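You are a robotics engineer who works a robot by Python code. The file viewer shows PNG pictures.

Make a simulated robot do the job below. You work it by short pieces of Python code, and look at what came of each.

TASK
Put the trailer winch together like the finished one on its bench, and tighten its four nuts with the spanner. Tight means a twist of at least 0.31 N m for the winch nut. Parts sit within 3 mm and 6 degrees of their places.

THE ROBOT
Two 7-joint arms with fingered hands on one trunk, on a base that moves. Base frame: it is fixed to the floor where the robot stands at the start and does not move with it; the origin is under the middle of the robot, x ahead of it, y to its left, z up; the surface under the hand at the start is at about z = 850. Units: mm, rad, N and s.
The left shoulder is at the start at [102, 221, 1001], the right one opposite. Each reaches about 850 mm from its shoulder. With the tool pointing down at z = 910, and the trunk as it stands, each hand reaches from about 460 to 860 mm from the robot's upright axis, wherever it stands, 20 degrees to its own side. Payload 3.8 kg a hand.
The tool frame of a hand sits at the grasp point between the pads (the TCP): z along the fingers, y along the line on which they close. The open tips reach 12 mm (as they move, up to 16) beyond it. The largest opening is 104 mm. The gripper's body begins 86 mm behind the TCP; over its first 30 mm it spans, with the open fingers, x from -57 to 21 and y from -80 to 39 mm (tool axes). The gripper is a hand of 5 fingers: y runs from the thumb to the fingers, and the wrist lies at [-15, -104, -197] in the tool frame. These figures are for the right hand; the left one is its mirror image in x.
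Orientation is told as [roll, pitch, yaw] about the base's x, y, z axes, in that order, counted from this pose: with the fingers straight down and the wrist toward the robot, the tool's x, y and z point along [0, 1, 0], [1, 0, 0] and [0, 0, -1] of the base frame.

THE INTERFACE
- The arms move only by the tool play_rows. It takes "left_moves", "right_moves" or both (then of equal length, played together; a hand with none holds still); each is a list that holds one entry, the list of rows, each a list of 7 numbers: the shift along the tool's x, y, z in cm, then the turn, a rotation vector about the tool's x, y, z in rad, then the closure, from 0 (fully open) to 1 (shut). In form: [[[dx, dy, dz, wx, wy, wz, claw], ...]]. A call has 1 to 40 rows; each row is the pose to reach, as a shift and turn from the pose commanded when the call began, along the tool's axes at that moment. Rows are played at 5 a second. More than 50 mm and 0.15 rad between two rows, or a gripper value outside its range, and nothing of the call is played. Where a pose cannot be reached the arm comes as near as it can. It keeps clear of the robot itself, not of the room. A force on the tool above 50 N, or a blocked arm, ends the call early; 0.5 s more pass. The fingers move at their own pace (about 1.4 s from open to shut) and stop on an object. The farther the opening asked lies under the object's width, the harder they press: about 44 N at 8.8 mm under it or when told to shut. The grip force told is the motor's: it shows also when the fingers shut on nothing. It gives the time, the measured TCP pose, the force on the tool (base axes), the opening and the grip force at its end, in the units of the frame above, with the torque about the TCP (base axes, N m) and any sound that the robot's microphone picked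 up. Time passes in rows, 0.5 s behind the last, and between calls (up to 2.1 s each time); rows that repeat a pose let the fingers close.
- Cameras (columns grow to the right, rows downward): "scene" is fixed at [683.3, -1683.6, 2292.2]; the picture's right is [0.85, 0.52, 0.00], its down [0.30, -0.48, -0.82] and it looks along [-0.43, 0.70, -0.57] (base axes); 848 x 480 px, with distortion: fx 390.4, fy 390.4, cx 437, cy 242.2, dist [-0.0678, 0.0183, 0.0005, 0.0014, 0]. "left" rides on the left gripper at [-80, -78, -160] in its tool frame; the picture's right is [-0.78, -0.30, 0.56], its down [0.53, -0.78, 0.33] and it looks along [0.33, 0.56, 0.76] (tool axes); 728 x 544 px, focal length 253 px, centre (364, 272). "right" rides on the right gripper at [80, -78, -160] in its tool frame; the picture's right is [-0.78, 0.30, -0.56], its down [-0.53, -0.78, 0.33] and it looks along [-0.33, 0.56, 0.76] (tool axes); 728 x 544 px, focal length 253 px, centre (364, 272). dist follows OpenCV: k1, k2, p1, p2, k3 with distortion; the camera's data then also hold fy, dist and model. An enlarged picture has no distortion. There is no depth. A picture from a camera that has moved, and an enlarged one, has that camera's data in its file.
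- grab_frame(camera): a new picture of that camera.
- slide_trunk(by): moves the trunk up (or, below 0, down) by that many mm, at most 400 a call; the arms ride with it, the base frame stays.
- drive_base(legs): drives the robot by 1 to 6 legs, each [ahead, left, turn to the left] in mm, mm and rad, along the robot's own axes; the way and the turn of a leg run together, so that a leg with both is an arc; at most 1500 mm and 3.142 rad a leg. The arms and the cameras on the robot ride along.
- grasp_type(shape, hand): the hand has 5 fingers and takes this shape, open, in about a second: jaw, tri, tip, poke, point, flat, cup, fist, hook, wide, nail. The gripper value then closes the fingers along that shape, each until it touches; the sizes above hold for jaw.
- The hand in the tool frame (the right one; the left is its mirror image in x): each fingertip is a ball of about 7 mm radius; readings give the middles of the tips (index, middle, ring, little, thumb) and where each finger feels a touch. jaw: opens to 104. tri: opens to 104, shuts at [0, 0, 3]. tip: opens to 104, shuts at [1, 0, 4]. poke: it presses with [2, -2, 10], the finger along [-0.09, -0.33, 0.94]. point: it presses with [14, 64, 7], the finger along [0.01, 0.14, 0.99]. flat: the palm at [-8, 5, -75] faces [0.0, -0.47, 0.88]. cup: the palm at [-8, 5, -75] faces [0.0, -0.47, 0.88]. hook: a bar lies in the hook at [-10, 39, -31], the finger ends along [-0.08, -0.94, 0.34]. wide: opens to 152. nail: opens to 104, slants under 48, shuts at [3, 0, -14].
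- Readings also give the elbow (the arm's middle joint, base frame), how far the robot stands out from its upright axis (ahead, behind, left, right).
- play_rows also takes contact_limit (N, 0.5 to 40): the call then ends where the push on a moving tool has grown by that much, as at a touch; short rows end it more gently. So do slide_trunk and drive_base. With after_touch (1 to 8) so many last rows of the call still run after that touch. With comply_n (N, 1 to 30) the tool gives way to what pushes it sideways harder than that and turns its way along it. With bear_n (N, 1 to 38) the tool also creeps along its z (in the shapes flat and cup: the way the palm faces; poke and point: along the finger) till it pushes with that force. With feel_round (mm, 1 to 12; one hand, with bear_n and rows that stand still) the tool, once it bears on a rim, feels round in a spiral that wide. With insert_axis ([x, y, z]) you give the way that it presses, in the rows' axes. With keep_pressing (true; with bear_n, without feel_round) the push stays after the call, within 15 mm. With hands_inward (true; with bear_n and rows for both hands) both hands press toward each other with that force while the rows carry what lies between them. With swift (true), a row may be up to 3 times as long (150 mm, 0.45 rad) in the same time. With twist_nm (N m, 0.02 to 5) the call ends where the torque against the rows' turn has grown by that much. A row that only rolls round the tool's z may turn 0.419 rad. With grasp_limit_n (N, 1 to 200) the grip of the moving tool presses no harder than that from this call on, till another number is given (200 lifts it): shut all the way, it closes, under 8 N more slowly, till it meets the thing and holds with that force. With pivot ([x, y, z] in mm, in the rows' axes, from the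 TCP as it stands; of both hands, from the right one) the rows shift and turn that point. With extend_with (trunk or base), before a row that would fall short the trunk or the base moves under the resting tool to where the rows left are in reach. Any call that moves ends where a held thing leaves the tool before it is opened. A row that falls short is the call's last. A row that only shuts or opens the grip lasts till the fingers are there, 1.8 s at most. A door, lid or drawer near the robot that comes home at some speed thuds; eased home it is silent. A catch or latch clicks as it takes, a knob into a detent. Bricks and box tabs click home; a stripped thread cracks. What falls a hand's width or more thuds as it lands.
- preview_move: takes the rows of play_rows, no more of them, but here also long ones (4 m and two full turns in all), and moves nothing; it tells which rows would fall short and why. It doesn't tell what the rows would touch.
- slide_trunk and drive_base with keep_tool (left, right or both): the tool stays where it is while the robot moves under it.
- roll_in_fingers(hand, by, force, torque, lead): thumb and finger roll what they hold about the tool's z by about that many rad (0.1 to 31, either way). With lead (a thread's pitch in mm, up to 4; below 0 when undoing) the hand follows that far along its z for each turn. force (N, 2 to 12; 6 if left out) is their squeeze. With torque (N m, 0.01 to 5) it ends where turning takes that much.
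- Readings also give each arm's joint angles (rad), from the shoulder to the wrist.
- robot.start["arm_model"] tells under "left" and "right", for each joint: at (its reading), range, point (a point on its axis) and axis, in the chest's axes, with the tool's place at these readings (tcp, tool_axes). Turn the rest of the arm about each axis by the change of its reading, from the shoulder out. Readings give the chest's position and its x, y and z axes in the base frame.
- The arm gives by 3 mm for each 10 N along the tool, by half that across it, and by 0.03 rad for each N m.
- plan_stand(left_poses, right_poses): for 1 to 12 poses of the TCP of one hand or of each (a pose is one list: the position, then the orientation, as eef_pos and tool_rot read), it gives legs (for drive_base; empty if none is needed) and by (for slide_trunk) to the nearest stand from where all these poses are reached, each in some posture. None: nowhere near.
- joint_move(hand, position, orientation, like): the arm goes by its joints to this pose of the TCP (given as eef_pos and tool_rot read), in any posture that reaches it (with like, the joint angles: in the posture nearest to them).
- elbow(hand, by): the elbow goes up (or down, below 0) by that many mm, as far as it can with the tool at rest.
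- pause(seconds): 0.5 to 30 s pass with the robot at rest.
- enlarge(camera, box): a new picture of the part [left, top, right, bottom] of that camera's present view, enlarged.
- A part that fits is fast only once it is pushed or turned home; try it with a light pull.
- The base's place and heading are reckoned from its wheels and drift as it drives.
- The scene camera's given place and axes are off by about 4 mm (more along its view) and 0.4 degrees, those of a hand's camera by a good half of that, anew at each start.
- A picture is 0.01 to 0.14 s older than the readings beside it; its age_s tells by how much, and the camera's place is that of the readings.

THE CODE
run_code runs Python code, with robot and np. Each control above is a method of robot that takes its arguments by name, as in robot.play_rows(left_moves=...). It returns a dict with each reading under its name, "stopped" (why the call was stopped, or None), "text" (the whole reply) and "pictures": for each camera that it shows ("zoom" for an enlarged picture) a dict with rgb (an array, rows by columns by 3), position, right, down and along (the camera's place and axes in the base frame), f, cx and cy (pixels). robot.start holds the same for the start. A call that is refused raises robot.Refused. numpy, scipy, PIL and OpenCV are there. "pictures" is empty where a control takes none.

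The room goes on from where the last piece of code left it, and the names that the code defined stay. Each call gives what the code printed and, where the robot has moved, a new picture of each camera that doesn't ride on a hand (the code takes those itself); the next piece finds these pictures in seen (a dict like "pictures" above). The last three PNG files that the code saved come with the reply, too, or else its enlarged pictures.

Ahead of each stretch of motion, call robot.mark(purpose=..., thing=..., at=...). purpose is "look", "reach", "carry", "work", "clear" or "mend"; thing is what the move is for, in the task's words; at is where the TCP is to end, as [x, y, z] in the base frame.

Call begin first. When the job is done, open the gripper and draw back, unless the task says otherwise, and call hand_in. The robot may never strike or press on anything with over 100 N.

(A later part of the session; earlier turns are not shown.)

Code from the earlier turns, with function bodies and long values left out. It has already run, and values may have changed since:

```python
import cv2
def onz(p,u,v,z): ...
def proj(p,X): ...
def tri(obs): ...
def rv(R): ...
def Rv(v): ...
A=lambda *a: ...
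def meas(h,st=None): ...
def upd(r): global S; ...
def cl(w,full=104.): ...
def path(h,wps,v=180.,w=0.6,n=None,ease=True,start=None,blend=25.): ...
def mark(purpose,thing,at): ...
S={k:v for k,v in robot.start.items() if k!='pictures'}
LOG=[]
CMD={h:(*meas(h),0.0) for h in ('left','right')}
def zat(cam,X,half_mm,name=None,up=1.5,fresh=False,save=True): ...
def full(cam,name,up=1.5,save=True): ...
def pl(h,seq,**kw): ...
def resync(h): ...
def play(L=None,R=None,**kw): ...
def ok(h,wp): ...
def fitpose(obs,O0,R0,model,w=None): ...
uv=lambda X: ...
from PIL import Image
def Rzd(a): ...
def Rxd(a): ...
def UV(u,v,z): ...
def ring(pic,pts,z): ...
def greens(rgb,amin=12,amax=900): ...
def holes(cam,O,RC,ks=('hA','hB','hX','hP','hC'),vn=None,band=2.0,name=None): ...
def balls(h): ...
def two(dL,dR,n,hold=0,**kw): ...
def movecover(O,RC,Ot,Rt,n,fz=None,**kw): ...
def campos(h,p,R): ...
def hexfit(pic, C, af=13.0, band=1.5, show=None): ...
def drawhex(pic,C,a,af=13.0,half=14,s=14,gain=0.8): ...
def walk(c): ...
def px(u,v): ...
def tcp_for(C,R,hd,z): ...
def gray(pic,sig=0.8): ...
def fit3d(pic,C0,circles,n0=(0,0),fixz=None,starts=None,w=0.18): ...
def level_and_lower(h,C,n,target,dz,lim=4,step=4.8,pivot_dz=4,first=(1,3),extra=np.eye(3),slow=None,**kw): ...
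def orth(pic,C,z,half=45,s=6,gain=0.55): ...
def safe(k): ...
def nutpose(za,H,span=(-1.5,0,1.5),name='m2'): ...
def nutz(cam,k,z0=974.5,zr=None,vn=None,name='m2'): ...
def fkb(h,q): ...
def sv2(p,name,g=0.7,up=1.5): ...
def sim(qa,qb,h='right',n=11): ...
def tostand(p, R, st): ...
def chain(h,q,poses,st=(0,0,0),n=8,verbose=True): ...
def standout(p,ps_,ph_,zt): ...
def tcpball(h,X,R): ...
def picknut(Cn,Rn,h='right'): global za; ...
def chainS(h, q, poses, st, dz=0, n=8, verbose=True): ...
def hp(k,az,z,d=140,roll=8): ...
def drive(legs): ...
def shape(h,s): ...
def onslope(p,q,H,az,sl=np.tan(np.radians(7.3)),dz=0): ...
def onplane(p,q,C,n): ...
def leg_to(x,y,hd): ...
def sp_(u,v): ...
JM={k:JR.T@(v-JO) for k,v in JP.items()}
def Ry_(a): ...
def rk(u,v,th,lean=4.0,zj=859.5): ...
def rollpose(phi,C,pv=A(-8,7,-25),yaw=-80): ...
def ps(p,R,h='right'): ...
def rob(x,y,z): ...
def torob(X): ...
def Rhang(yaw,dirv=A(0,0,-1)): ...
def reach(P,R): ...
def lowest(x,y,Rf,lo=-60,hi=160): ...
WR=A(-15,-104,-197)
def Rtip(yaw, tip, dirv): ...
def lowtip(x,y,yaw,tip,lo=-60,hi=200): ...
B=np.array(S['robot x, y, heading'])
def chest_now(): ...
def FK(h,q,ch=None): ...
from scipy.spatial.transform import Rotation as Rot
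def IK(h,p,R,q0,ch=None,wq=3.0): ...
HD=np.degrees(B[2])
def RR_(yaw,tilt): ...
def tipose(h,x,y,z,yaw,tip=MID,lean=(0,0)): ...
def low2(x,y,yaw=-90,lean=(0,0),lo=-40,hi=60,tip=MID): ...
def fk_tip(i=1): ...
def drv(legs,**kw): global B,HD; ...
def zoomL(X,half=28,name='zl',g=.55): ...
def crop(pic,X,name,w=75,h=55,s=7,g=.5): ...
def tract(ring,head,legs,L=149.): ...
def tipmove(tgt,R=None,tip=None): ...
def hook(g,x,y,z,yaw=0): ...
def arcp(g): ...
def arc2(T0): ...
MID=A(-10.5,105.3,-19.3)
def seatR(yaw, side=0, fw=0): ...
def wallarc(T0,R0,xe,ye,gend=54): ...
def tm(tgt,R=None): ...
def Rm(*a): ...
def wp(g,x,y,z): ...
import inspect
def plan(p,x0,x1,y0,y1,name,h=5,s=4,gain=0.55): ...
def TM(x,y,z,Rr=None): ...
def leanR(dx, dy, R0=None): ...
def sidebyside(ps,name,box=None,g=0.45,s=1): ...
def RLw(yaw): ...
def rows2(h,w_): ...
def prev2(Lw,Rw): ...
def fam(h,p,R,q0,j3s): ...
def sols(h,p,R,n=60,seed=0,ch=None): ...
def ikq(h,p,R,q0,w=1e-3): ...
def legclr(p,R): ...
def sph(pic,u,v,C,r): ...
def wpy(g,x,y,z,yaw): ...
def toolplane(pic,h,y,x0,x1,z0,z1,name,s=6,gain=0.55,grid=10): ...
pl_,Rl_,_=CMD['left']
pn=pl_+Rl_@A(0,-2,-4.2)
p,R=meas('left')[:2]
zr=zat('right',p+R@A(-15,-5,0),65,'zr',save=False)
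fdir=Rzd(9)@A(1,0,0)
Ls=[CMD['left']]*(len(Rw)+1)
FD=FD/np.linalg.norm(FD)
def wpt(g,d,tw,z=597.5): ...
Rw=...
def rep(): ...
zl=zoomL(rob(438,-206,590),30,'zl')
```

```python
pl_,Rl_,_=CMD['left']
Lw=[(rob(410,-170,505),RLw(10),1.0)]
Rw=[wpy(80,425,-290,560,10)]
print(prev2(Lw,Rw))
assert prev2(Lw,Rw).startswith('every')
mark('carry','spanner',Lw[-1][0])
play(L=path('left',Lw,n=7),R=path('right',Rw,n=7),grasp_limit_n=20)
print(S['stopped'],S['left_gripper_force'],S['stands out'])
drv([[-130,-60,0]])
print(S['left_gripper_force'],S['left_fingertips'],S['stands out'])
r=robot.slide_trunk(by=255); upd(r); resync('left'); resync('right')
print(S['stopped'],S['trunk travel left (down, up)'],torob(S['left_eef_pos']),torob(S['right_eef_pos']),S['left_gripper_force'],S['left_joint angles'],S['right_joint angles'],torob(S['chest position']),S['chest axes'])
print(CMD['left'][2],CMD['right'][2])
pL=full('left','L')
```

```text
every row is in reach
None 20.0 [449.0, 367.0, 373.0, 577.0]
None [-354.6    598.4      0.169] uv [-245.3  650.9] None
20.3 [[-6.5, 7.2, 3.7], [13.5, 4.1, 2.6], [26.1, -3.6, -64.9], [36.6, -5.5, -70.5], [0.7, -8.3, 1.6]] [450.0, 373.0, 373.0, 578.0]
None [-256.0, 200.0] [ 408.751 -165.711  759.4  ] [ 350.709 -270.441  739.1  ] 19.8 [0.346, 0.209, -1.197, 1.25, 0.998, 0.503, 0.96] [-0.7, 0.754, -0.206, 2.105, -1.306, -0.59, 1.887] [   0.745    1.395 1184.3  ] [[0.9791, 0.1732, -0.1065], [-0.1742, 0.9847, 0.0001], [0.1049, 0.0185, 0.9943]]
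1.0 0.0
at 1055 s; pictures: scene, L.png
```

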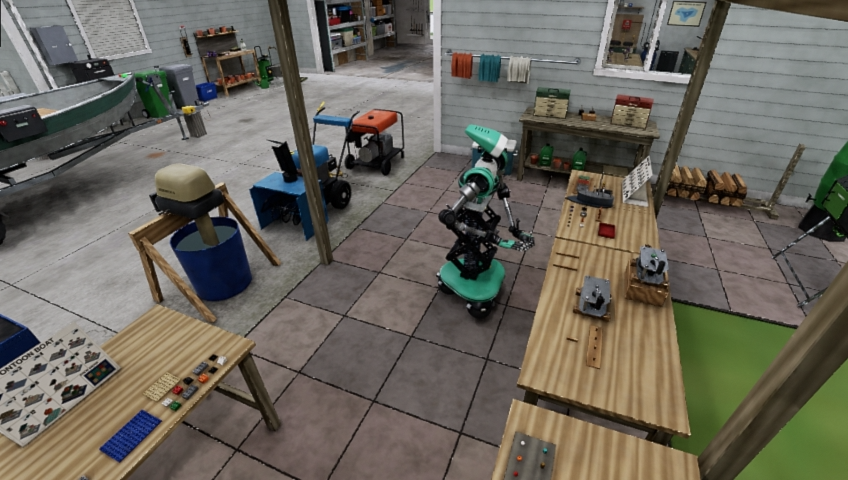

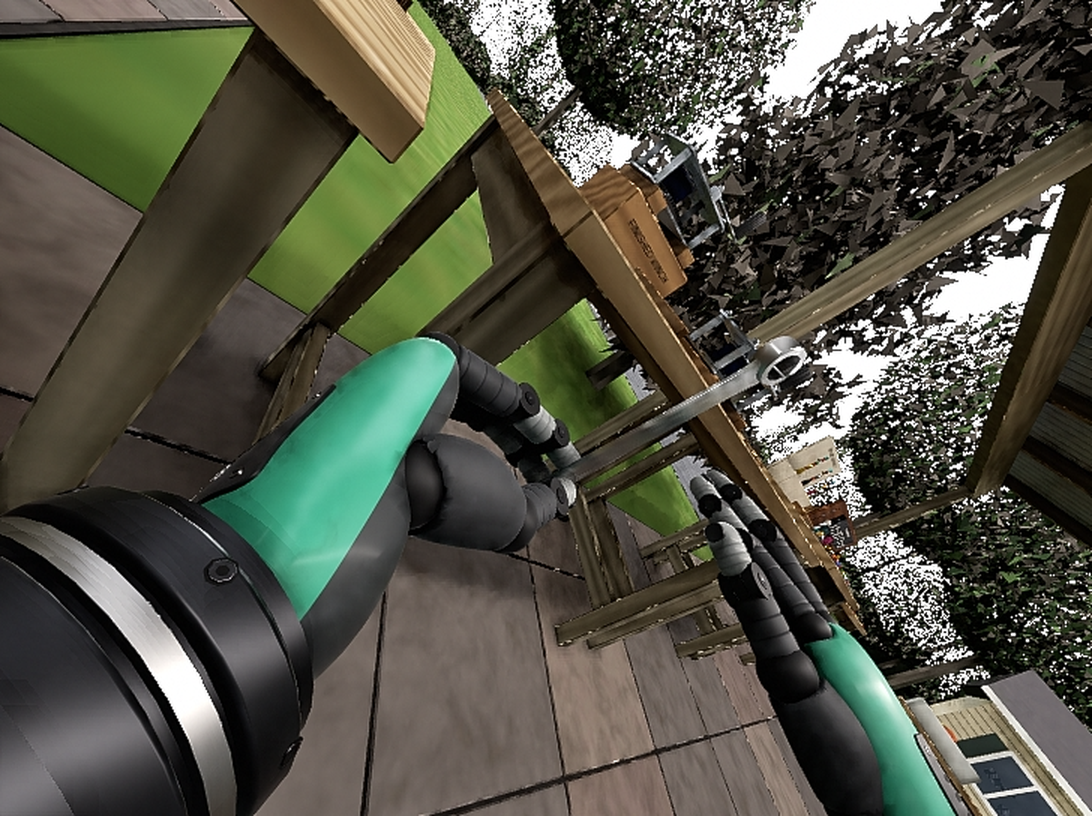

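```python
for e in LOG[::-1]:
    try:
        t=e if isinstance(e,str) else e.get('text','')
    except Exception: t=''
    if 'robot x, y, heading: [-5' in t:
        print([l for l in t.split('\n') if 'trunk' in l or 'chest pos' in l]); break
def HO(beta,roll,yaw):
    b=np.radians(beta); a=A(np.sin(b),0,-np.cos(b))
    zL=Rv(a*np.radians(roll))@A(0,-1,0)
    RLh=np.stack([a,np.cross(zL,a),zL],1); RRh=np.stack([a,np.cross(-zL,a),-zL],1)
    Q=Rzd(HD+yaw); return Q@RLh,Q@RRh
qL=np.array(S['left_joint angles']); qR=np.array(S['right_joint angles'])
for beta,roll,yaw in ((45,0,0),(45,20,0),(45,20,-15),(70,0,0),(70,20,0),(70,20,-15),(90,25,0),(60,25,-25)):
    RLh,RRh=HO(beta,roll,yaw); pc=rob(480,0,1030)
    pr=pc-RLh[:,0]*88
    a=ikq('left',pc,RLh,qL); b=ikq('right',pr,RRh,qR)
    Lw=[(pc,RLh,1.0)]; Rw=[(rob(380,-230,1000),Rot.from_matrix([CMD['right'][1],RRh]).mean().as_matrix(),0.0),(pr-RRh[:,2]*60,RRh,0.0)]
    print(beta,roll,yaw,a.round(2),b.round(2),torob(pc+RLh@A(15,-104,-197)).round(),torob(pr+RRh@WR).round(),prev2(Lw,Rw)[:120])
```

```text
['trunk travel left (down, up): [-255.0, 201.0]', 'chest position: [0.7, 49.6, 1184.0]']
45 0 0 [ 0.83  0.83 -1.2   1.74  0.64  0.67  1.26] [ 0.97  0.64 -0.65  1.77  2.12 -1.57  3.  ] [417. 197. 946.] [ 481. -197. 1176.] right hand would fall short: row 1, 2 (row 1: joint 4 at its end (1 is at the shoulder); short by 169.0 mm and 0.942 rad
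45 20 0 [ 1.24  0.86 -1.52  1.64  0.36  0.73  1.69] [ 0.59  0.61 -0.39  1.98 -1.13  1.32 -0.14] [469. 221. 998.] [ 429. -221. 1124.] every row is in reach
45 20 -15 [ 1.35  0.7  -1.61  1.35  0.24  1.06  1.89] [ 0.52  0.73 -0.45  2.19 -1.32  0.96  0.06] [527. 216. 998.] [ 373. -200. 1124.] every row is in reach
70 0 0 [ 0.87  0.72 -1.21  1.52  0.43  0.99  1.11] [ 0.55  0.13 -0.13  2.03  1.41 -2.01  2.78] [459. 197. 927.] [ 419. -197. 1163.] right hand would fall short: row 1, 2 (row 1: joint 4 at its end (1 is at the shoulder); short by 168.0 mm and 0.855 rad
70 20 0 [ 1.17  0.82 -1.41  1.57  0.24  0.86  1.37] [ 0.3   0.04 -0.01  2.09  1.45 -1.8   2.63] [484. 221. 996.] [ 394. -221. 1094.] right hand would fall short: row 1 (row 1: joint 4 at its end (1 is at the shoulder); short by 160.0 mm and 0.873 rad; a
70 20 -15 [ 1.29  0.65 -1.51  1.27  0.17  1.2   1.53] [ 0.14 -0.06 -0.07  2.29  1.17 -1.63  2.71] [541. 212. 996.] [ 339. -191. 1094.] right hand would fall short: row 1, 2 (row 1: joint 4 at its end (1 is at the shoulder); short by 158.0 mm and 0.89 rad;
90 25 0 [ 1.21  0.82 -1.4   1.55  0.1   0.92  1.17] [ 0.15  0.03  0.    2.09  1.41 -1.67  2.13] [ 495.  222. 1019.] [ 377. -222. 1041.] right hand would fall short: row 1 (row 1: joint 4 at its end (1 is at the shoulder); short by 144.0 mm and 0.75 rad; an
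60 25 -25 [ 1.42  0.5  -1.65  1.04  0.14  1.41  1.78] [ 0.49  0.89 -0.68  2.38 -1.82  0.52  0.22] [ 581.  198. 1013.] [ 310. -166. 1091.] every row is in reach
at 1055 s; pictures: scene
```

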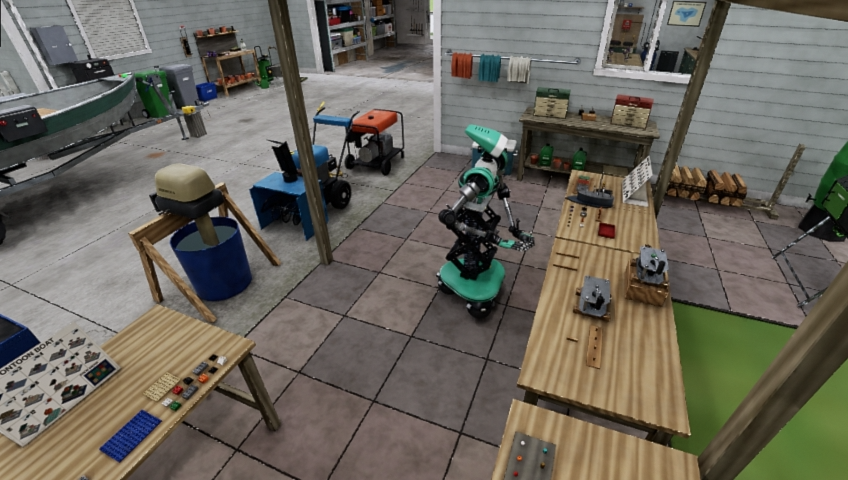

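```python
RLh,RRh=HO(45,20,0); pc=rob(470,0,1090); pr=pc-RLh[:,0]*88
Lw=[(rob(450,-60,930),Rot.from_matrix([CMD['left'][1],RLh]).mean().as_matrix(),1.0),(pc,RLh,1.0)]
Rmid=Rot.from_matrix([CMD['right'][1],RRh]).mean().as_matrix()
Rw=[(rob(400,-250,960),Rmid,0.0),(pr-RRh[:,2]*70,RRh,0.0)]
print(prev2(Lw,Rw), np.degrees(np.linalg.norm(rv(CMD['right'][1].T@RRh))))
print(prev2(Lw+[Lw[-1]],Rw+[(pr,RRh,0.0)]))
def G2(az,tilt=0,pitch=0):
    # right hand: tool x (toward the jaw) at azimuth az; tool z to its left, tilted down by tilt; jaw end pitched down by pitch
    t=np.radians(tilt)
    R=np.array([[1,0,0],[0,-np.sin(t),-np.cos(t)],[0,np.cos(t),-np.sin(t)]]).T
    return Rzd(az)@Rv(A(0,np.radians(pitch),0))@R
# poses at the work stand, expressed in the present robot frame
def atstand(X,R,st=(-5.8,53.3,-3)):
    Q=Rzd(HD)@Rzd(st[2]).T
    return (A(B[0],B[1],0)+Q@(np.array(X,float)-A(st[0],st[1],0)),Q@R,0.0)
tests=[atstand(UV(400,-110,960),G2(10,50)),atstand(UV(500,-105,874),G2(10,50,4.6)),atstand(UV(500,-128,874),G2(38,50,4.6)),atstand(UV(400,-160,874),G2(50,50,4.6)),
       atstand((430,-120,990),G2(20,0)),atstand((464,-116,967),G2(20,0)),atstand((473,-15,967),G2(-30,0))]
Lp=[Lw[0],Lw[1],Lw[1],(rob(420,250,1090),RLh,0.0)]
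print(prev2(Lp,Rw+[(pr,RRh,0.0),(pr,RRh,0.0)]+tests))
```

```text
every row is in reach 174.00860532277886
every row is in reach
right hand would fall short: row 5, 6, 7, 8, 9, 10, 11 (row 5: the arm would meet the robot's body; short by 46.0 mm and 1.082 rad; another posture of the arm reaches the last pose; with extend_with the robot looks for a place from which the rows are in reach)
at 1055 s; pictures: scene
```

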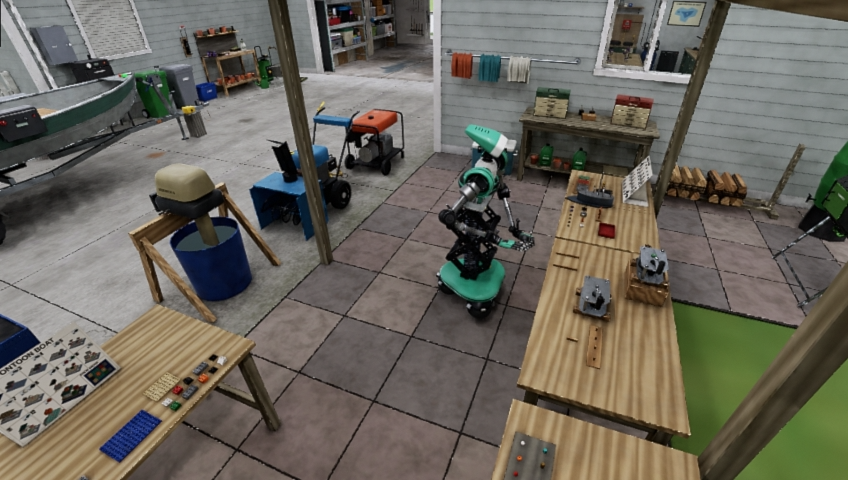

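```python
print(np.round(robot.start['arm_model']['right']['range'],2).tolist())
def lst(h,w_,n=30):
    so=sols(h,w_[0],w_[1],n=n); L_=[(torob(FK(h,q)[2][3]),q) for q in so]
    for br in (False,True):
        M=sorted([t for t in L_ if (t[1][5]>0)==br],key=lambda t:t[0][2])
        for e,q in M[::max(1,len(M)//4)]: print('  ',e.round(),q.round(2))
for nm,w_ in (('HO',(pr,RRh)),('rake in',tests[1]),('rake sw',tests[2]),('C0',tests[5]),('C1',tests[6])):
    print(nm); lst('right',w_)
```

```text
[[-1.15, 2.97], [-0.4, 2.57], [-2.57, 2.57], [0.03, 2.51], [-2.86, 2.86], [-2.01, 2.01], [-3.0, 3.0]]
HO
   [ 203. -194.  937.] [ 0.59 -0.09  0.06  2.04  1.56 -1.95 -2.97]
   [ 201. -435. 1062.] [ 0.92  0.9  -0.67  2.04  2.33 -1.09  2.99]
   [ 201. -435. 1062.] [ 0.92  0.9  -0.67  2.04  2.33 -1.09  2.99]
   [ 201. -450. 1092.] [ 1.06  0.99 -0.85  2.04  2.45 -1.01  2.89]
   [ 200. -454. 1103.] [ 1.12  1.01 -0.92  2.04  2.5  -0.99  2.86]
   [ 198. -443. 1288.] [ 2.4   0.94 -2.39  2.04 -2.85 -0.88  2.1 ]
   [ 198. -401. 1350.] [-0.52  2.42  0.45  2.04 -2.5  -0.99  1.83]
   [ 203. -296.  947.] [ 0.61  0.28 -0.14  2.03 -1.34  1.62  0.13]
   [ 202. -361.  980.] [ 0.67  0.54 -0.3   2.03 -1.16  1.39  0.06]
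   [ 201. -425. 1045.] [ 0.85  0.84 -0.59  2.03 -0.88  1.13 -0.11]
   [ 201. -446. 1083.] [ 1.01  0.96 -0.79  2.03 -0.73  1.03 -0.22]
   [ 200. -463. 1138.] [ 1.35  1.08 -1.19  2.03 -0.48  0.93 -0.4 ]
rake in
   [ 265. -253.  993.] [ 0.9   0.18 -0.61  1.38  0.67 -2.01  1.99]
   [ 275. -276. 1011.] [ 0.97  0.27 -0.76  1.38  0.84 -1.93  2.07]
   [ 282. -291. 1027.] [ 1.04  0.33 -0.88  1.38  0.97 -1.87  2.12]
   [ 293. -312. 1062.] [ 1.19  0.42 -1.12  1.38  1.18 -1.74  2.19]
   [ 312. -327. 1146.] [ 1.56  0.48 -1.66  1.38  1.59 -1.44  2.25]
   [ 279. -285. 1020.] [ 1.01  0.3  -0.83  1.38 -2.23  1.9  -1.04]
   [ 289. -305. 1048.] [ 1.13  0.39 -1.02  1.38 -2.04  1.79 -0.97]
   [ 296. -316. 1071.] [ 1.23  0.43 -1.17  1.38 -1.92  1.71 -0.93]
   [ 300. -320. 1084.] [ 1.29  0.45 -1.26  1.38 -1.85  1.66 -0.92]
   [ 305. -326. 1108.] [ 1.39  0.48 -1.41  1.38 -1.73  1.58 -0.9 ]
rake sw
   [ 275. -245. 1005.] [ 0.95  0.15 -0.57  1.26  0.58 -2.01  1.4 ]
   [ 275. -245. 1005.] [ 0.95  0.15 -0.57  1.26  0.58 -2.01  1.4 ]
   [ 279. -255. 1012.] [ 0.98  0.19 -0.65  1.26  0.67 -1.98  1.44]
   [ 300. -303. 1068.] [ 1.22  0.38 -1.1   1.26  1.14 -1.77  1.62]
   [ 301. -305. 1073.] [ 1.24  0.39 -1.14  1.26  1.17 -1.75  1.62]
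   [ 322. -263. 1255.] [ 2.01  0.22 -2.44  1.26  2.29 -1.08  1.52]
   [ 286. -274. 1028.] [ 1.05  0.27 -0.79  1.26 -2.3   1.92 -1.63]
   [ 300. -303. 1068.] [ 1.22  0.38 -1.11  1.26 -2.    1.77 -1.53]
   [ 302. -307. 1078.] [ 1.26  0.4  -1.18  1.26 -1.95  1.73 -1.51]
   [ 306. -312. 1093.] [ 1.33  0.42 -1.28  1.26 -1.86  1.68 -1.49]
   [ 308. -314. 1100.] [ 1.36  0.43 -1.34  1.26 -1.81  1.65 -1.49]
   [ 313. -317. 1125.] [ 1.47  0.45 -1.51  1.26 -1.68  1.56 -1.47]
   [ 313. -317. 1127.] [ 1.48  0.45 -1.52  1.26 -1.67  1.55 -1.47]
C0
   [ 223. -347.  988.] [ 0.75  0.48 -0.23  1.34  1.55 -2.01  1.67]
   [ 223. -347.  988.] [ 0.75  0.48 -0.23  1.34  1.55 -2.01  1.67]
   [ 222. -410. 1050.] [ 0.95  0.78 -0.75  1.34  1.96 -1.7   1.61]
   [ 228. -431. 1099.] [ 1.21  0.9  -1.19  1.34  2.22 -1.54  1.52]
   [ 320. -131. 1209.] [ 1.84 -0.39  2.15  1.34 -1.57 -1.99  0.33]
   [ 222. -357.  994.] [ 0.77  0.52 -0.28  1.34 -1.54  1.97 -1.47]
   [ 222. -404. 1040.] [ 0.91  0.75 -0.67  1.34 -1.23  1.74 -1.52]
   [ 226. -425. 1082.] [ 1.11  0.87 -1.03  1.34 -1.01  1.6  -1.59]
   [ 233. -435. 1125.] [ 1.38  0.93 -1.44  1.34 -0.79  1.47 -1.69]
   [ 264. -403. 1234.] [ 2.02  0.75 -2.48  1.34 -0.13  1.29 -2.06]
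C1
   [ 103. -161.  899.] [ 0.22 -0.21  0.08  2.13  0.64 -1.76  2.23]
   [ 133. -410.  977.] [ 0.41  0.76 -0.46  2.13  1.19 -1.05  2.76]
   [ 161. -458. 1058.] [ 0.77  1.04 -0.91  2.13  1.34 -0.74  2.89]
   [ 183. -471. 1128.] [ 1.31  1.14 -1.51  2.13  1.44 -0.5   2.96]
   [ 113. -335.  920.] [ 0.27  0.43 -0.23  2.13 -2.11  1.33 -0.53]
   [ 140. -427.  998.] [ 0.48  0.84 -0.55  2.13 -1.91  0.96 -0.34]
   [ 163. -461. 1065.] [ 0.81  1.05 -0.95  2.13 -1.8   0.72 -0.25]
   [ 168. -465. 1081.] [ 0.92  1.09 -1.08  2.13 -1.77  0.66 -0.23]
   [ 228. -427. 1270.] [-0.89  2.29  0.56  2.13  0.55  0.02 -2.08]
at 1055 s; pictures: none, as the robot has not moved
```

```python
shape('right','tri'); CMD['right']=(CMD['right'][0],CMD['right'][1],0.0)
cr=cl(36)
Rw=[(Rw[0][0],Rw[0][1],cr),(Rw[1][0],Rw[1][1],cr)]
assert prev2(Lw,Rw).startswith('every')
mark('carry','spanner',pc)
Rs=path('right',Rw,v=200,w=0.6); Ls=path('left',Lw,n=len(Rs)); print(len(Rs))
play(L=Ls,R=Rs)
print(S['stopped'],S['left_gripper_force'],S['left_fingertips'],S['right_joint angles'],S['stands out'],'heard' in S['text'])
pL=full('left','L'); pR=full('right','R')
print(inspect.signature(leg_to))
```

```text
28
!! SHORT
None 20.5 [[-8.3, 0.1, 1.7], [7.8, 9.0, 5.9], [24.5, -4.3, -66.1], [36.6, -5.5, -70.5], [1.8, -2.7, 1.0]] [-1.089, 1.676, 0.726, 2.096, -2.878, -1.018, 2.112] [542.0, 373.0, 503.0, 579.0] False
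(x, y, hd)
at 1065 s; pictures: scene, L.png, R.png
```

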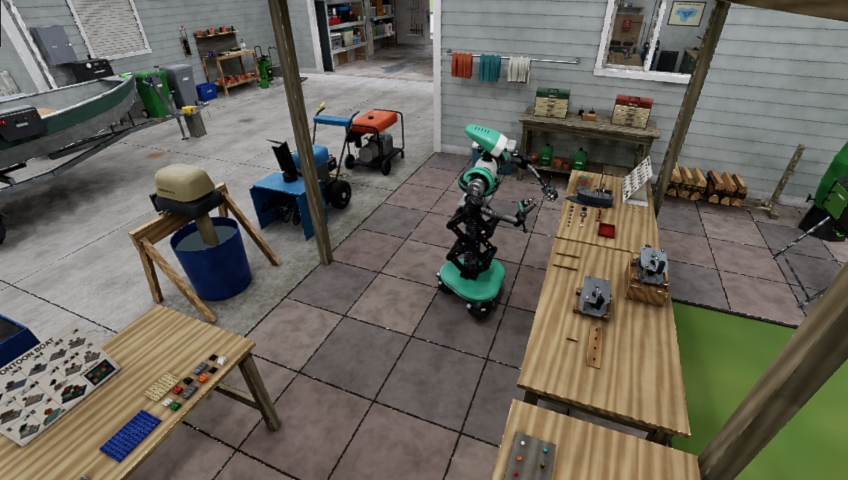

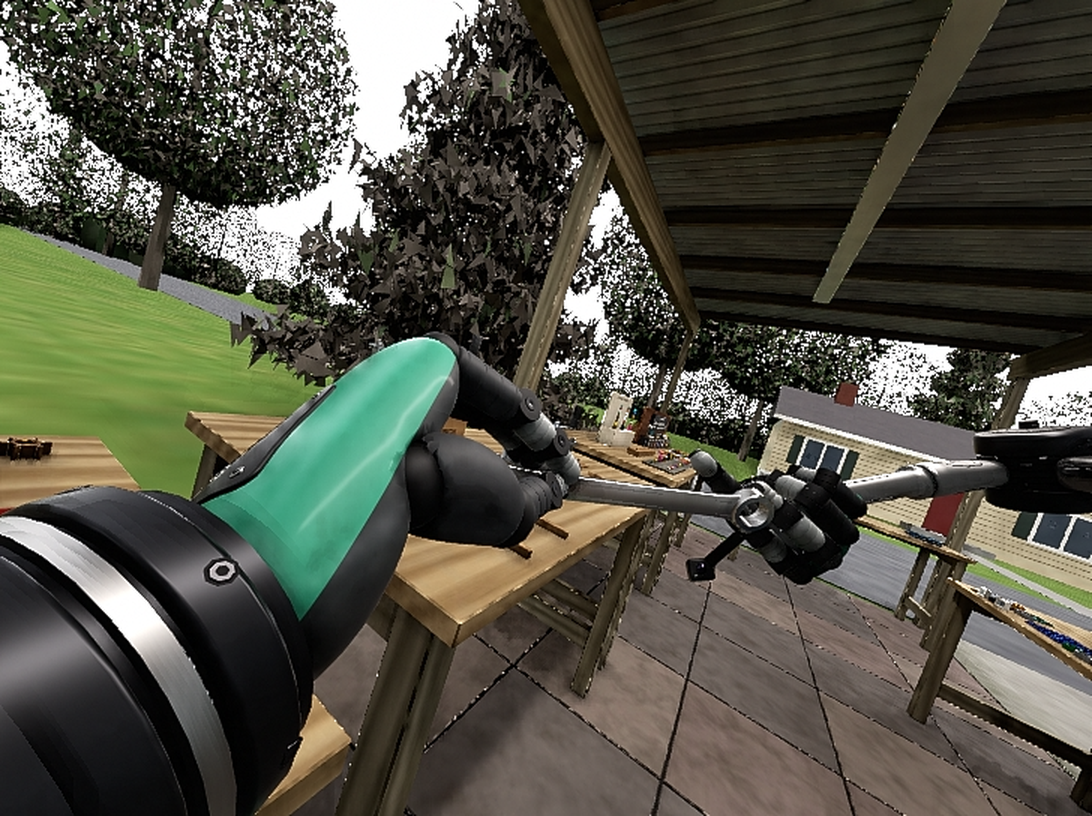

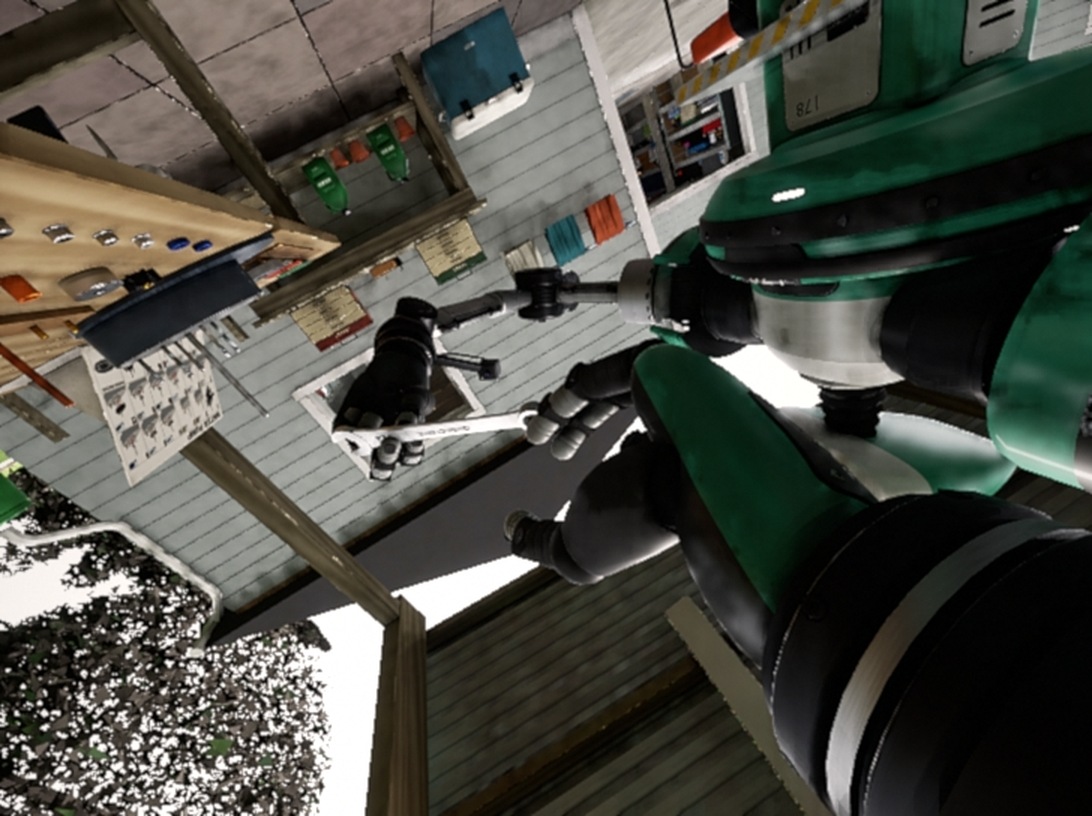

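```python
print(S['text'])
p,R=meas('left')[:2]
zl=zoomL(p,30,'zl'); zr=zat('right',p,45,'zr')
print(torob(p),torob(meas('right')[0]))
```

```text
time: 1065.3
left_eef_pos: [107.4, 663.2, 1054.3]
left_tool_rot: [-1.318, -0.658, -0.202]
left_wrist_force: [0.5, 0.2, -0.7]
left_wrist_torque: [0.01, 0.01, 0.0]
left_gripper_width: 0.2
left_gripper_force: 20.5
left_shape: tri
left_fingertips: [[-8.3, 0.1, 1.7], [7.8, 9.0, 5.9], [24.5, -4.3, -66.1], [36.6, -5.5, -70.5], [1.8, -2.7, 1.0]]
left_touch: [-, [8.1, 5.6, 4.6], [30.0, 22.8, -31.5], -, [0.8, 0.3, 4.0]]
left_joint angles: [1.26, 0.918, -1.536, 1.796, 0.531, 0.579, 1.621]
left_elbow: [-210.5, 1065.5, 1102.2]
right_eef_pos: [56.6, 535.0, 1071.8]
right_tool_rot: [-1.945, 0.239, 2.554]
right_wrist_force: [-0.5, -0.2, -0.3]
right_wrist_torque: [-0.01, -0.02, 0.02]
right_gripper_width: 37.2
right_gripper_force: 0.1
right_shape: tri
right_fingertips: [[8.8, 24.7, 4.6], [-9.4, 24.6, 4.5], [-24.9, -6.3, -54.8], [-37.3, -7.2, -61.6], [-0.1, -26.1, 2.1]]
right_joint angles: [-1.089, 1.676, 0.726, 2.096, -2.878, -1.018, 2.112]
right_elbow: [-173.1, 112.2, 1181.5]
right hand out of reach, approached as far as the arm can: row 23 (row 23: joint 3, 5 at its end (1 is at the shoulder); short by 18.0 mm and 0.105 rad)
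left joints allow a turn about the tool's z of: [5.585, -1.222]
right joints allow a turn about the tool's z of: [1.92, 0.0]
trunk travel left (down, up): [-256.0, 200.0]
robot x, y, heading: [-354.2, 598.7, 0.169]
stands out: [542.0, 373.0, 503.0, 579.0]
chest position: [-355.6, 599.7, 1185.7]
chest axes: [[0.9793, 0.1732, -0.1047], [-0.1742, 0.9847, 0.0001], [0.1031, 0.0182, 0.9945]]
[ 466.317  -13.83  1054.3  ] [ 394.678 -131.659 1071.8  ]
at 1065 s; pictures: zl.png, zr.png
```

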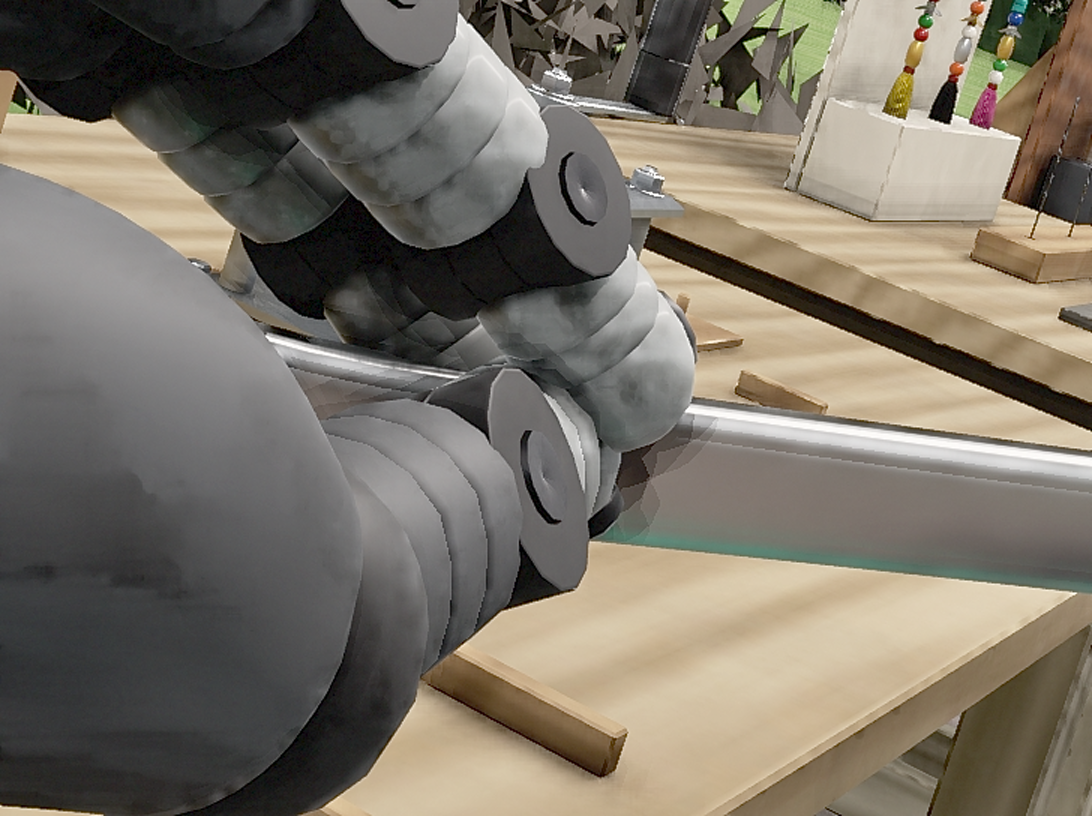

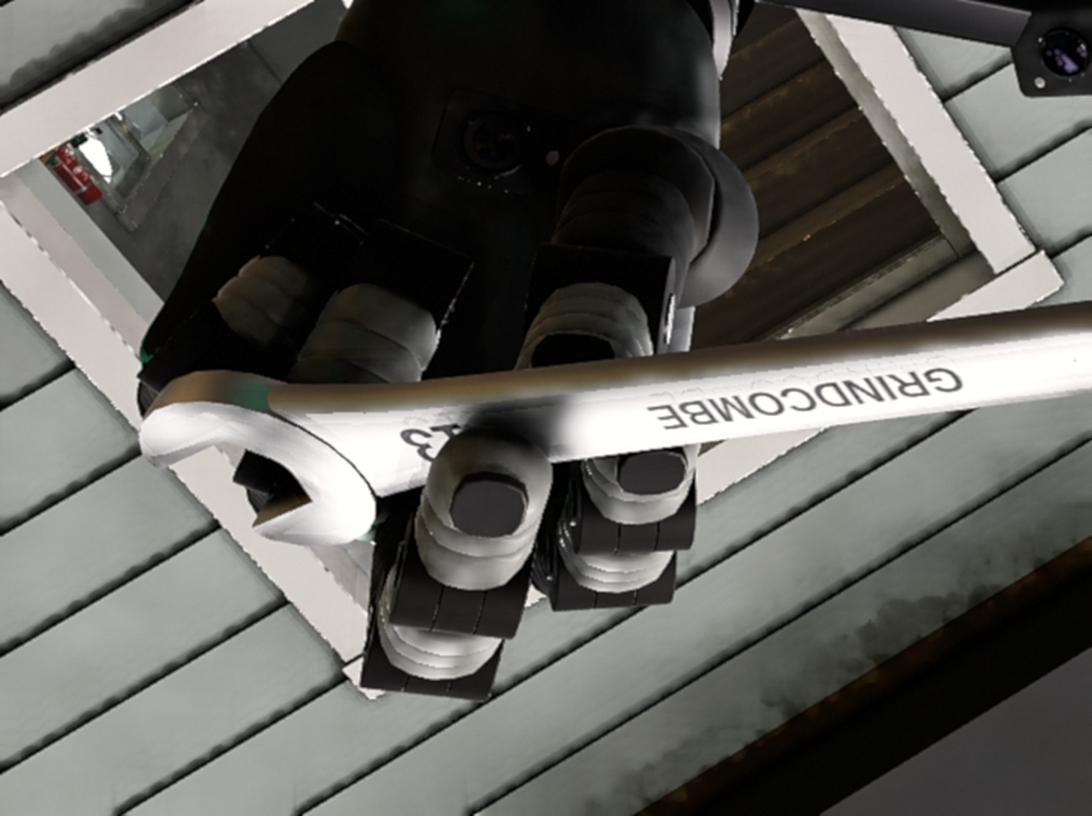

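```python
p,R=meas('left')[:2]
ft=np.array(S['left_fingertips']); m=ft[1]; th=ft[4]; n=(m-th)/np.linalg.norm(m-th); c0=(m+th)/2; print(n,c0,np.linalg.norm(m-th))
ex=A(1,0,0)-n*n[0]; ex/=np.linalg.norm(ex); ez=np.cross(ex,n)
def plimg(pic,O,e1,e2,a0,a1,b0,b1,name,s=6,gain=0.7,grid=10):
    xs=np.arange(a0,a1,1/s); zs=np.arange(b1,b0,-1/s)
    Xg,Zg=np.meshgrid(xs,zs)
    P=O+Xg.reshape(-1,1)*e1+Zg.reshape(-1,1)*e2
    q=proj(pic,P).reshape(Xg.shape+(2,)).astype(np.float32)
    im=cv2.remap(np.asarray(pic['rgb']).astype(np.uint8),q[...,0],q[...,1],cv2.INTER_CUBIC)
    im=np.ascontiguousarray((255*(im/255.)**gain).astype(np.uint8))
    for x in range(int(np.ceil(a0/grid)*grid),int(a1)+1,grid):
        cv2.putText(im,str(x),(int((x-a0)*s)-10,12),0,0.4,(255,0,0),1)
        for z in range(int(np.ceil(b0/grid)*grid),int(b1)+1,grid):
            cv2.drawMarker(im,(int((x-a0)*s),int((b1-z)*s)),(0,255,255) if (x or z) else (255,0,0),cv2.MARKER_CROSS,5 if (x or z) else 15,1)
    for z in range(int(np.ceil(b0/grid)*grid),int(b1)+1,grid): cv2.putText(im,str(z),(2,int((b1-z)*s)+4),0,0.4,(255,0,0),1)
    Image.fromarray(im).save(name+'.png')
zl=zat('left',p+R@(c0-45*ex),75,'zl',save=False)
plimg(zl,p+R@(c0-2*n),R@ex,R@ez,-135,50,-45,45,'tpL')
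zr=zat('right',p+R@(c0-35*ex),85,'zr',save=False)
plimg(zr,p+R@(c0+2*n),R@ex,R@ez,-135,50,-45,45,'tpR')
print('gravity in (ex,n,ez)',np.round([(R@ex)[2],(R@n)[2],(R@ez)[2]],2)*-1)
```

```text
[0.428 0.834 0.349] [4.8  3.15 3.45] 14.032106042928836
gravity in (ex,n,ez) [ 0.9  -0.11  0.42]
at 1065 s; pictures: tpL.png, tpR.png
```

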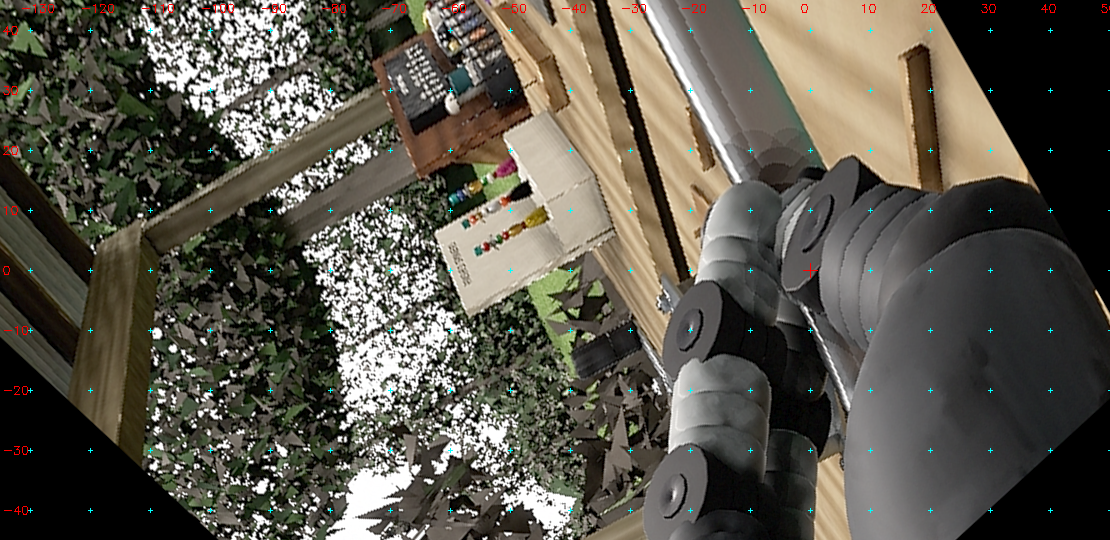

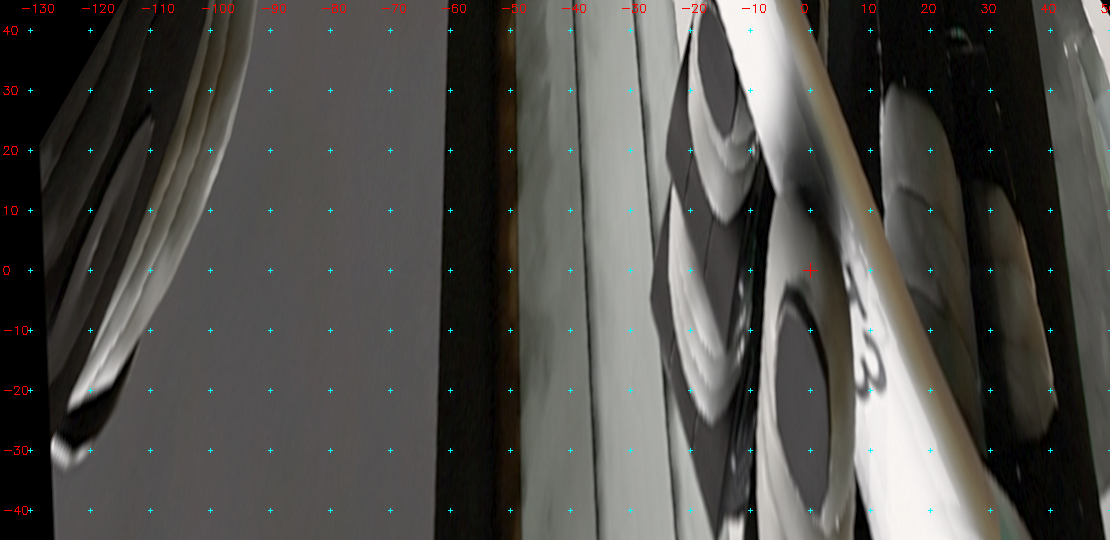

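```python
pS=full('scene','Sc',save=False)
for nm,(a,b,z) in dict(bow=(850,298,890),hull=(918,305,870),hull2=(872,282,900),mast=(905,258,1000),redtray=(910,348,860),cornerNext=(835,355,850),stickA0=(836,381,857),stickA1=(868,386,857),stickB0=(831,399,857),stickB1=(864,404,857)).items():
    print(nm,uv(onz(pS,a/1.5,b/1.5,z)).round())
z=robot.enlarge(camera='scene',box=[480,120,700,320]); 
pz=z['pictures']['zoom']; sv2(pz,'zs',g=0.8,up=1.3)
```

```text
bow [ 337. 1021.]
hull [ 662. 1109.]
hull2 [ 426. 1226.]
mast [ 562. 1365.]
redtray [639. 692.]
cornerNext [333. 527.]
stickA0 [362. 319.]
stickA1 [489. 331.]
stickB0 [359. 188.]
stickB1 [484. 203.]
at 1065 s; pictures: zs.png
```

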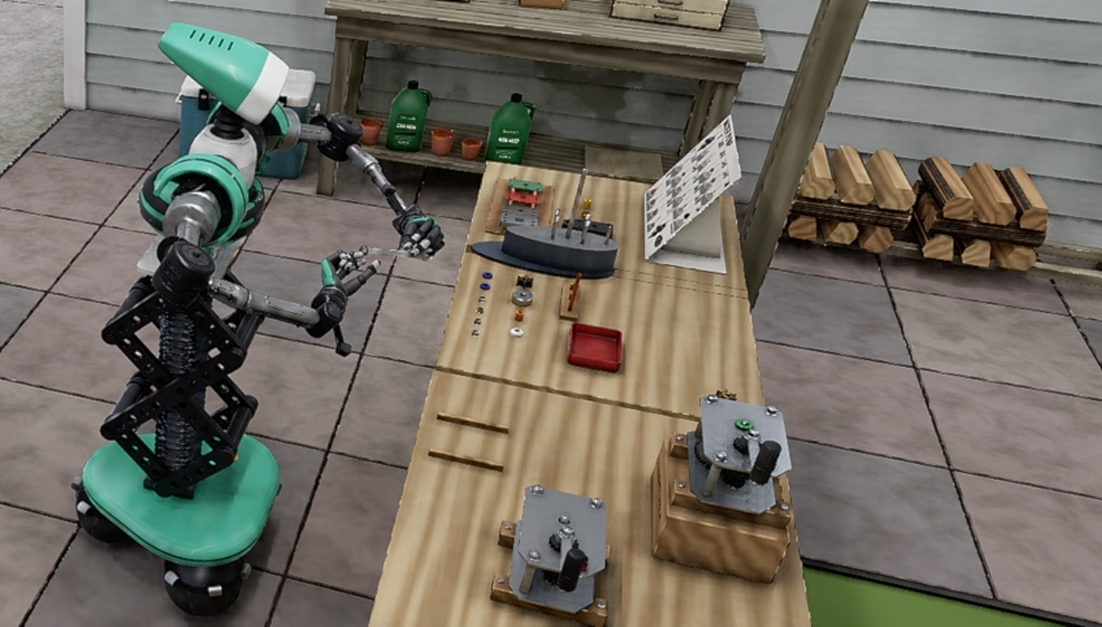

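```python
pr_,Rr_=meas('right')[:2]
print('right cam',torob(pr_+Rr_@A(80,-78,-160)).round(),'wrist',torob(pr_+Rr_@WR).round())
mark('carry','spanner',meas('left')[0]+Rzd(HD)@A(225,-270,0))
drv([[225,-270,0]])
print(S['left_gripper_force'],S['left_fingertips'],S['left_touch'],'heard' in S['text'],uv(meas('left')[0]))
pL=full('left','L'); zr=zat('right',meas('left')[0],70,'zr')
```

```text
right cam [ 391. -292.  961.] wrist [ 349. -348. 1040.]
None [-92.6   373.1     0.179] uv [-26.4 383.5] None
20.0 [[-8.3, 0.1, 1.7], [7.8, 9.0, 5.9], [24.5, -4.3, -66.1], [36.6, -5.5, -70.5], [1.8, -2.7, 1.0]] [None, [8.1, 5.8, 4.1], [29.8, 22.7, -30.8], None, [1.1, -0.3, 3.6]] False [441.144 363.62 ]
at 1068 s; pictures: scene, L.png, zr.png
```

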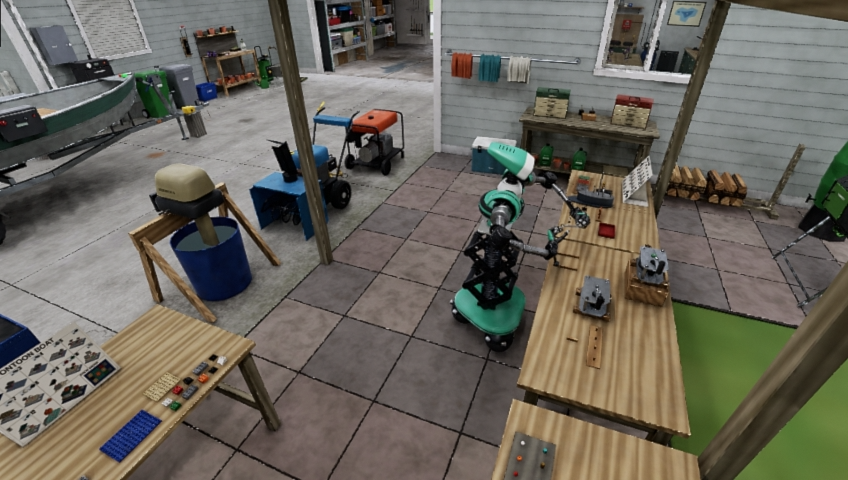

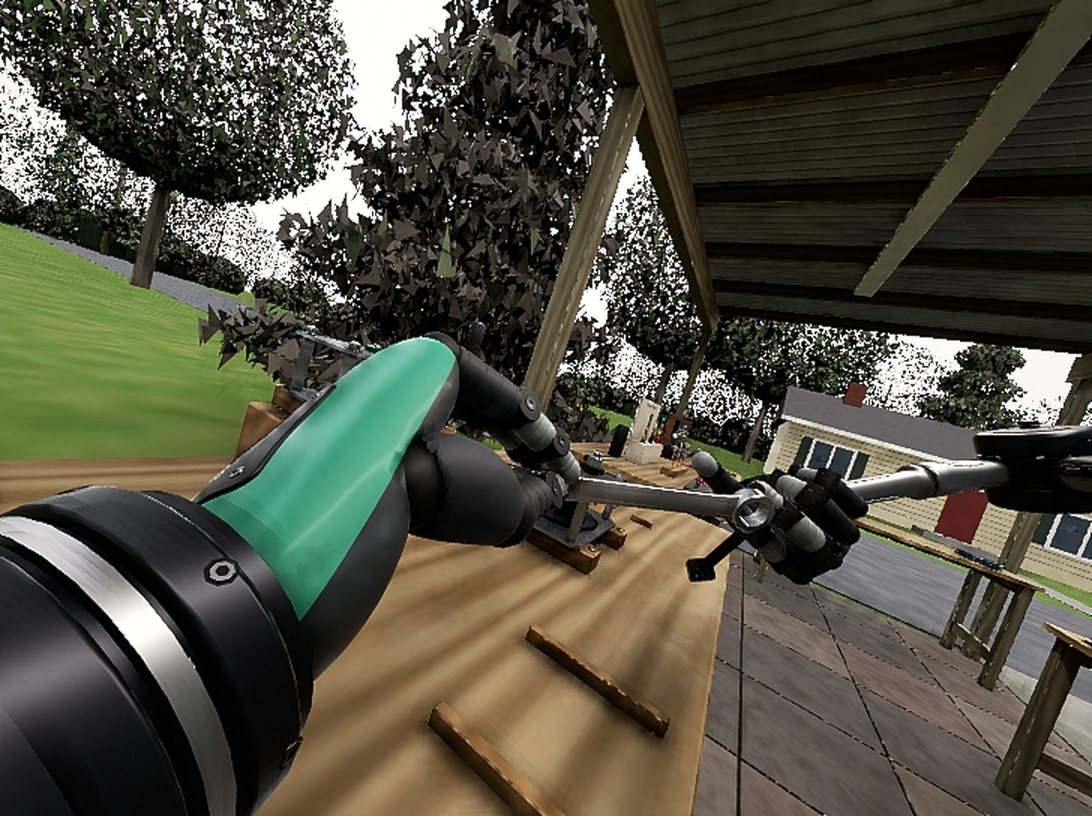

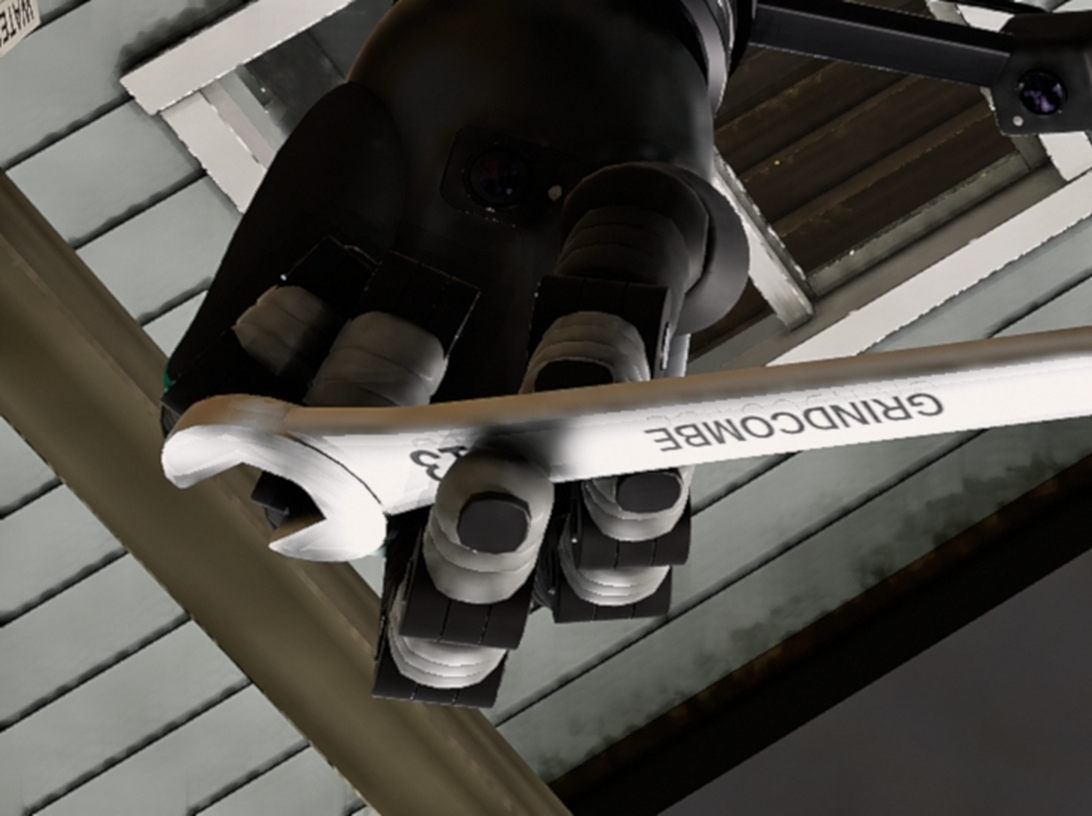

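```python
p,R=meas('left')[:2]
dd=-0.5*ex+0.866*ez
ring0=p+R@(c0+116*dd); head0=p+R@(c0-33*dd)
za=zat('left',ring0,22,'za',save=False); sv2(za,'za',g=0.8)
zb=zat('right',head0,25,'zb',save=False); sv2(zb,'zb',g=1.2)
zc=zat('right',ring0,40,'zc',save=False); sv2(zc,'zc',g=1.0)
print(type(JM),JM if not isinstance(JM,dict) else {k:np.round(v,1).tolist() for k,v in JM.items()})
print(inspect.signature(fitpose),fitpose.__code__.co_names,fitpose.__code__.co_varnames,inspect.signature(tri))
```

```text
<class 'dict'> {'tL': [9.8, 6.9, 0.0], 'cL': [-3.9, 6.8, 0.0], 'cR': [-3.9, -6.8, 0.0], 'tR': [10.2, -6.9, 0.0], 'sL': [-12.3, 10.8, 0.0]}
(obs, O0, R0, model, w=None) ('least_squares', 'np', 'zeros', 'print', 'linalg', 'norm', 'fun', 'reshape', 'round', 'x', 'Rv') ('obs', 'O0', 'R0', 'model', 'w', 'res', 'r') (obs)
at 1068 s; pictures: za.png, zb.png, zc.png
```

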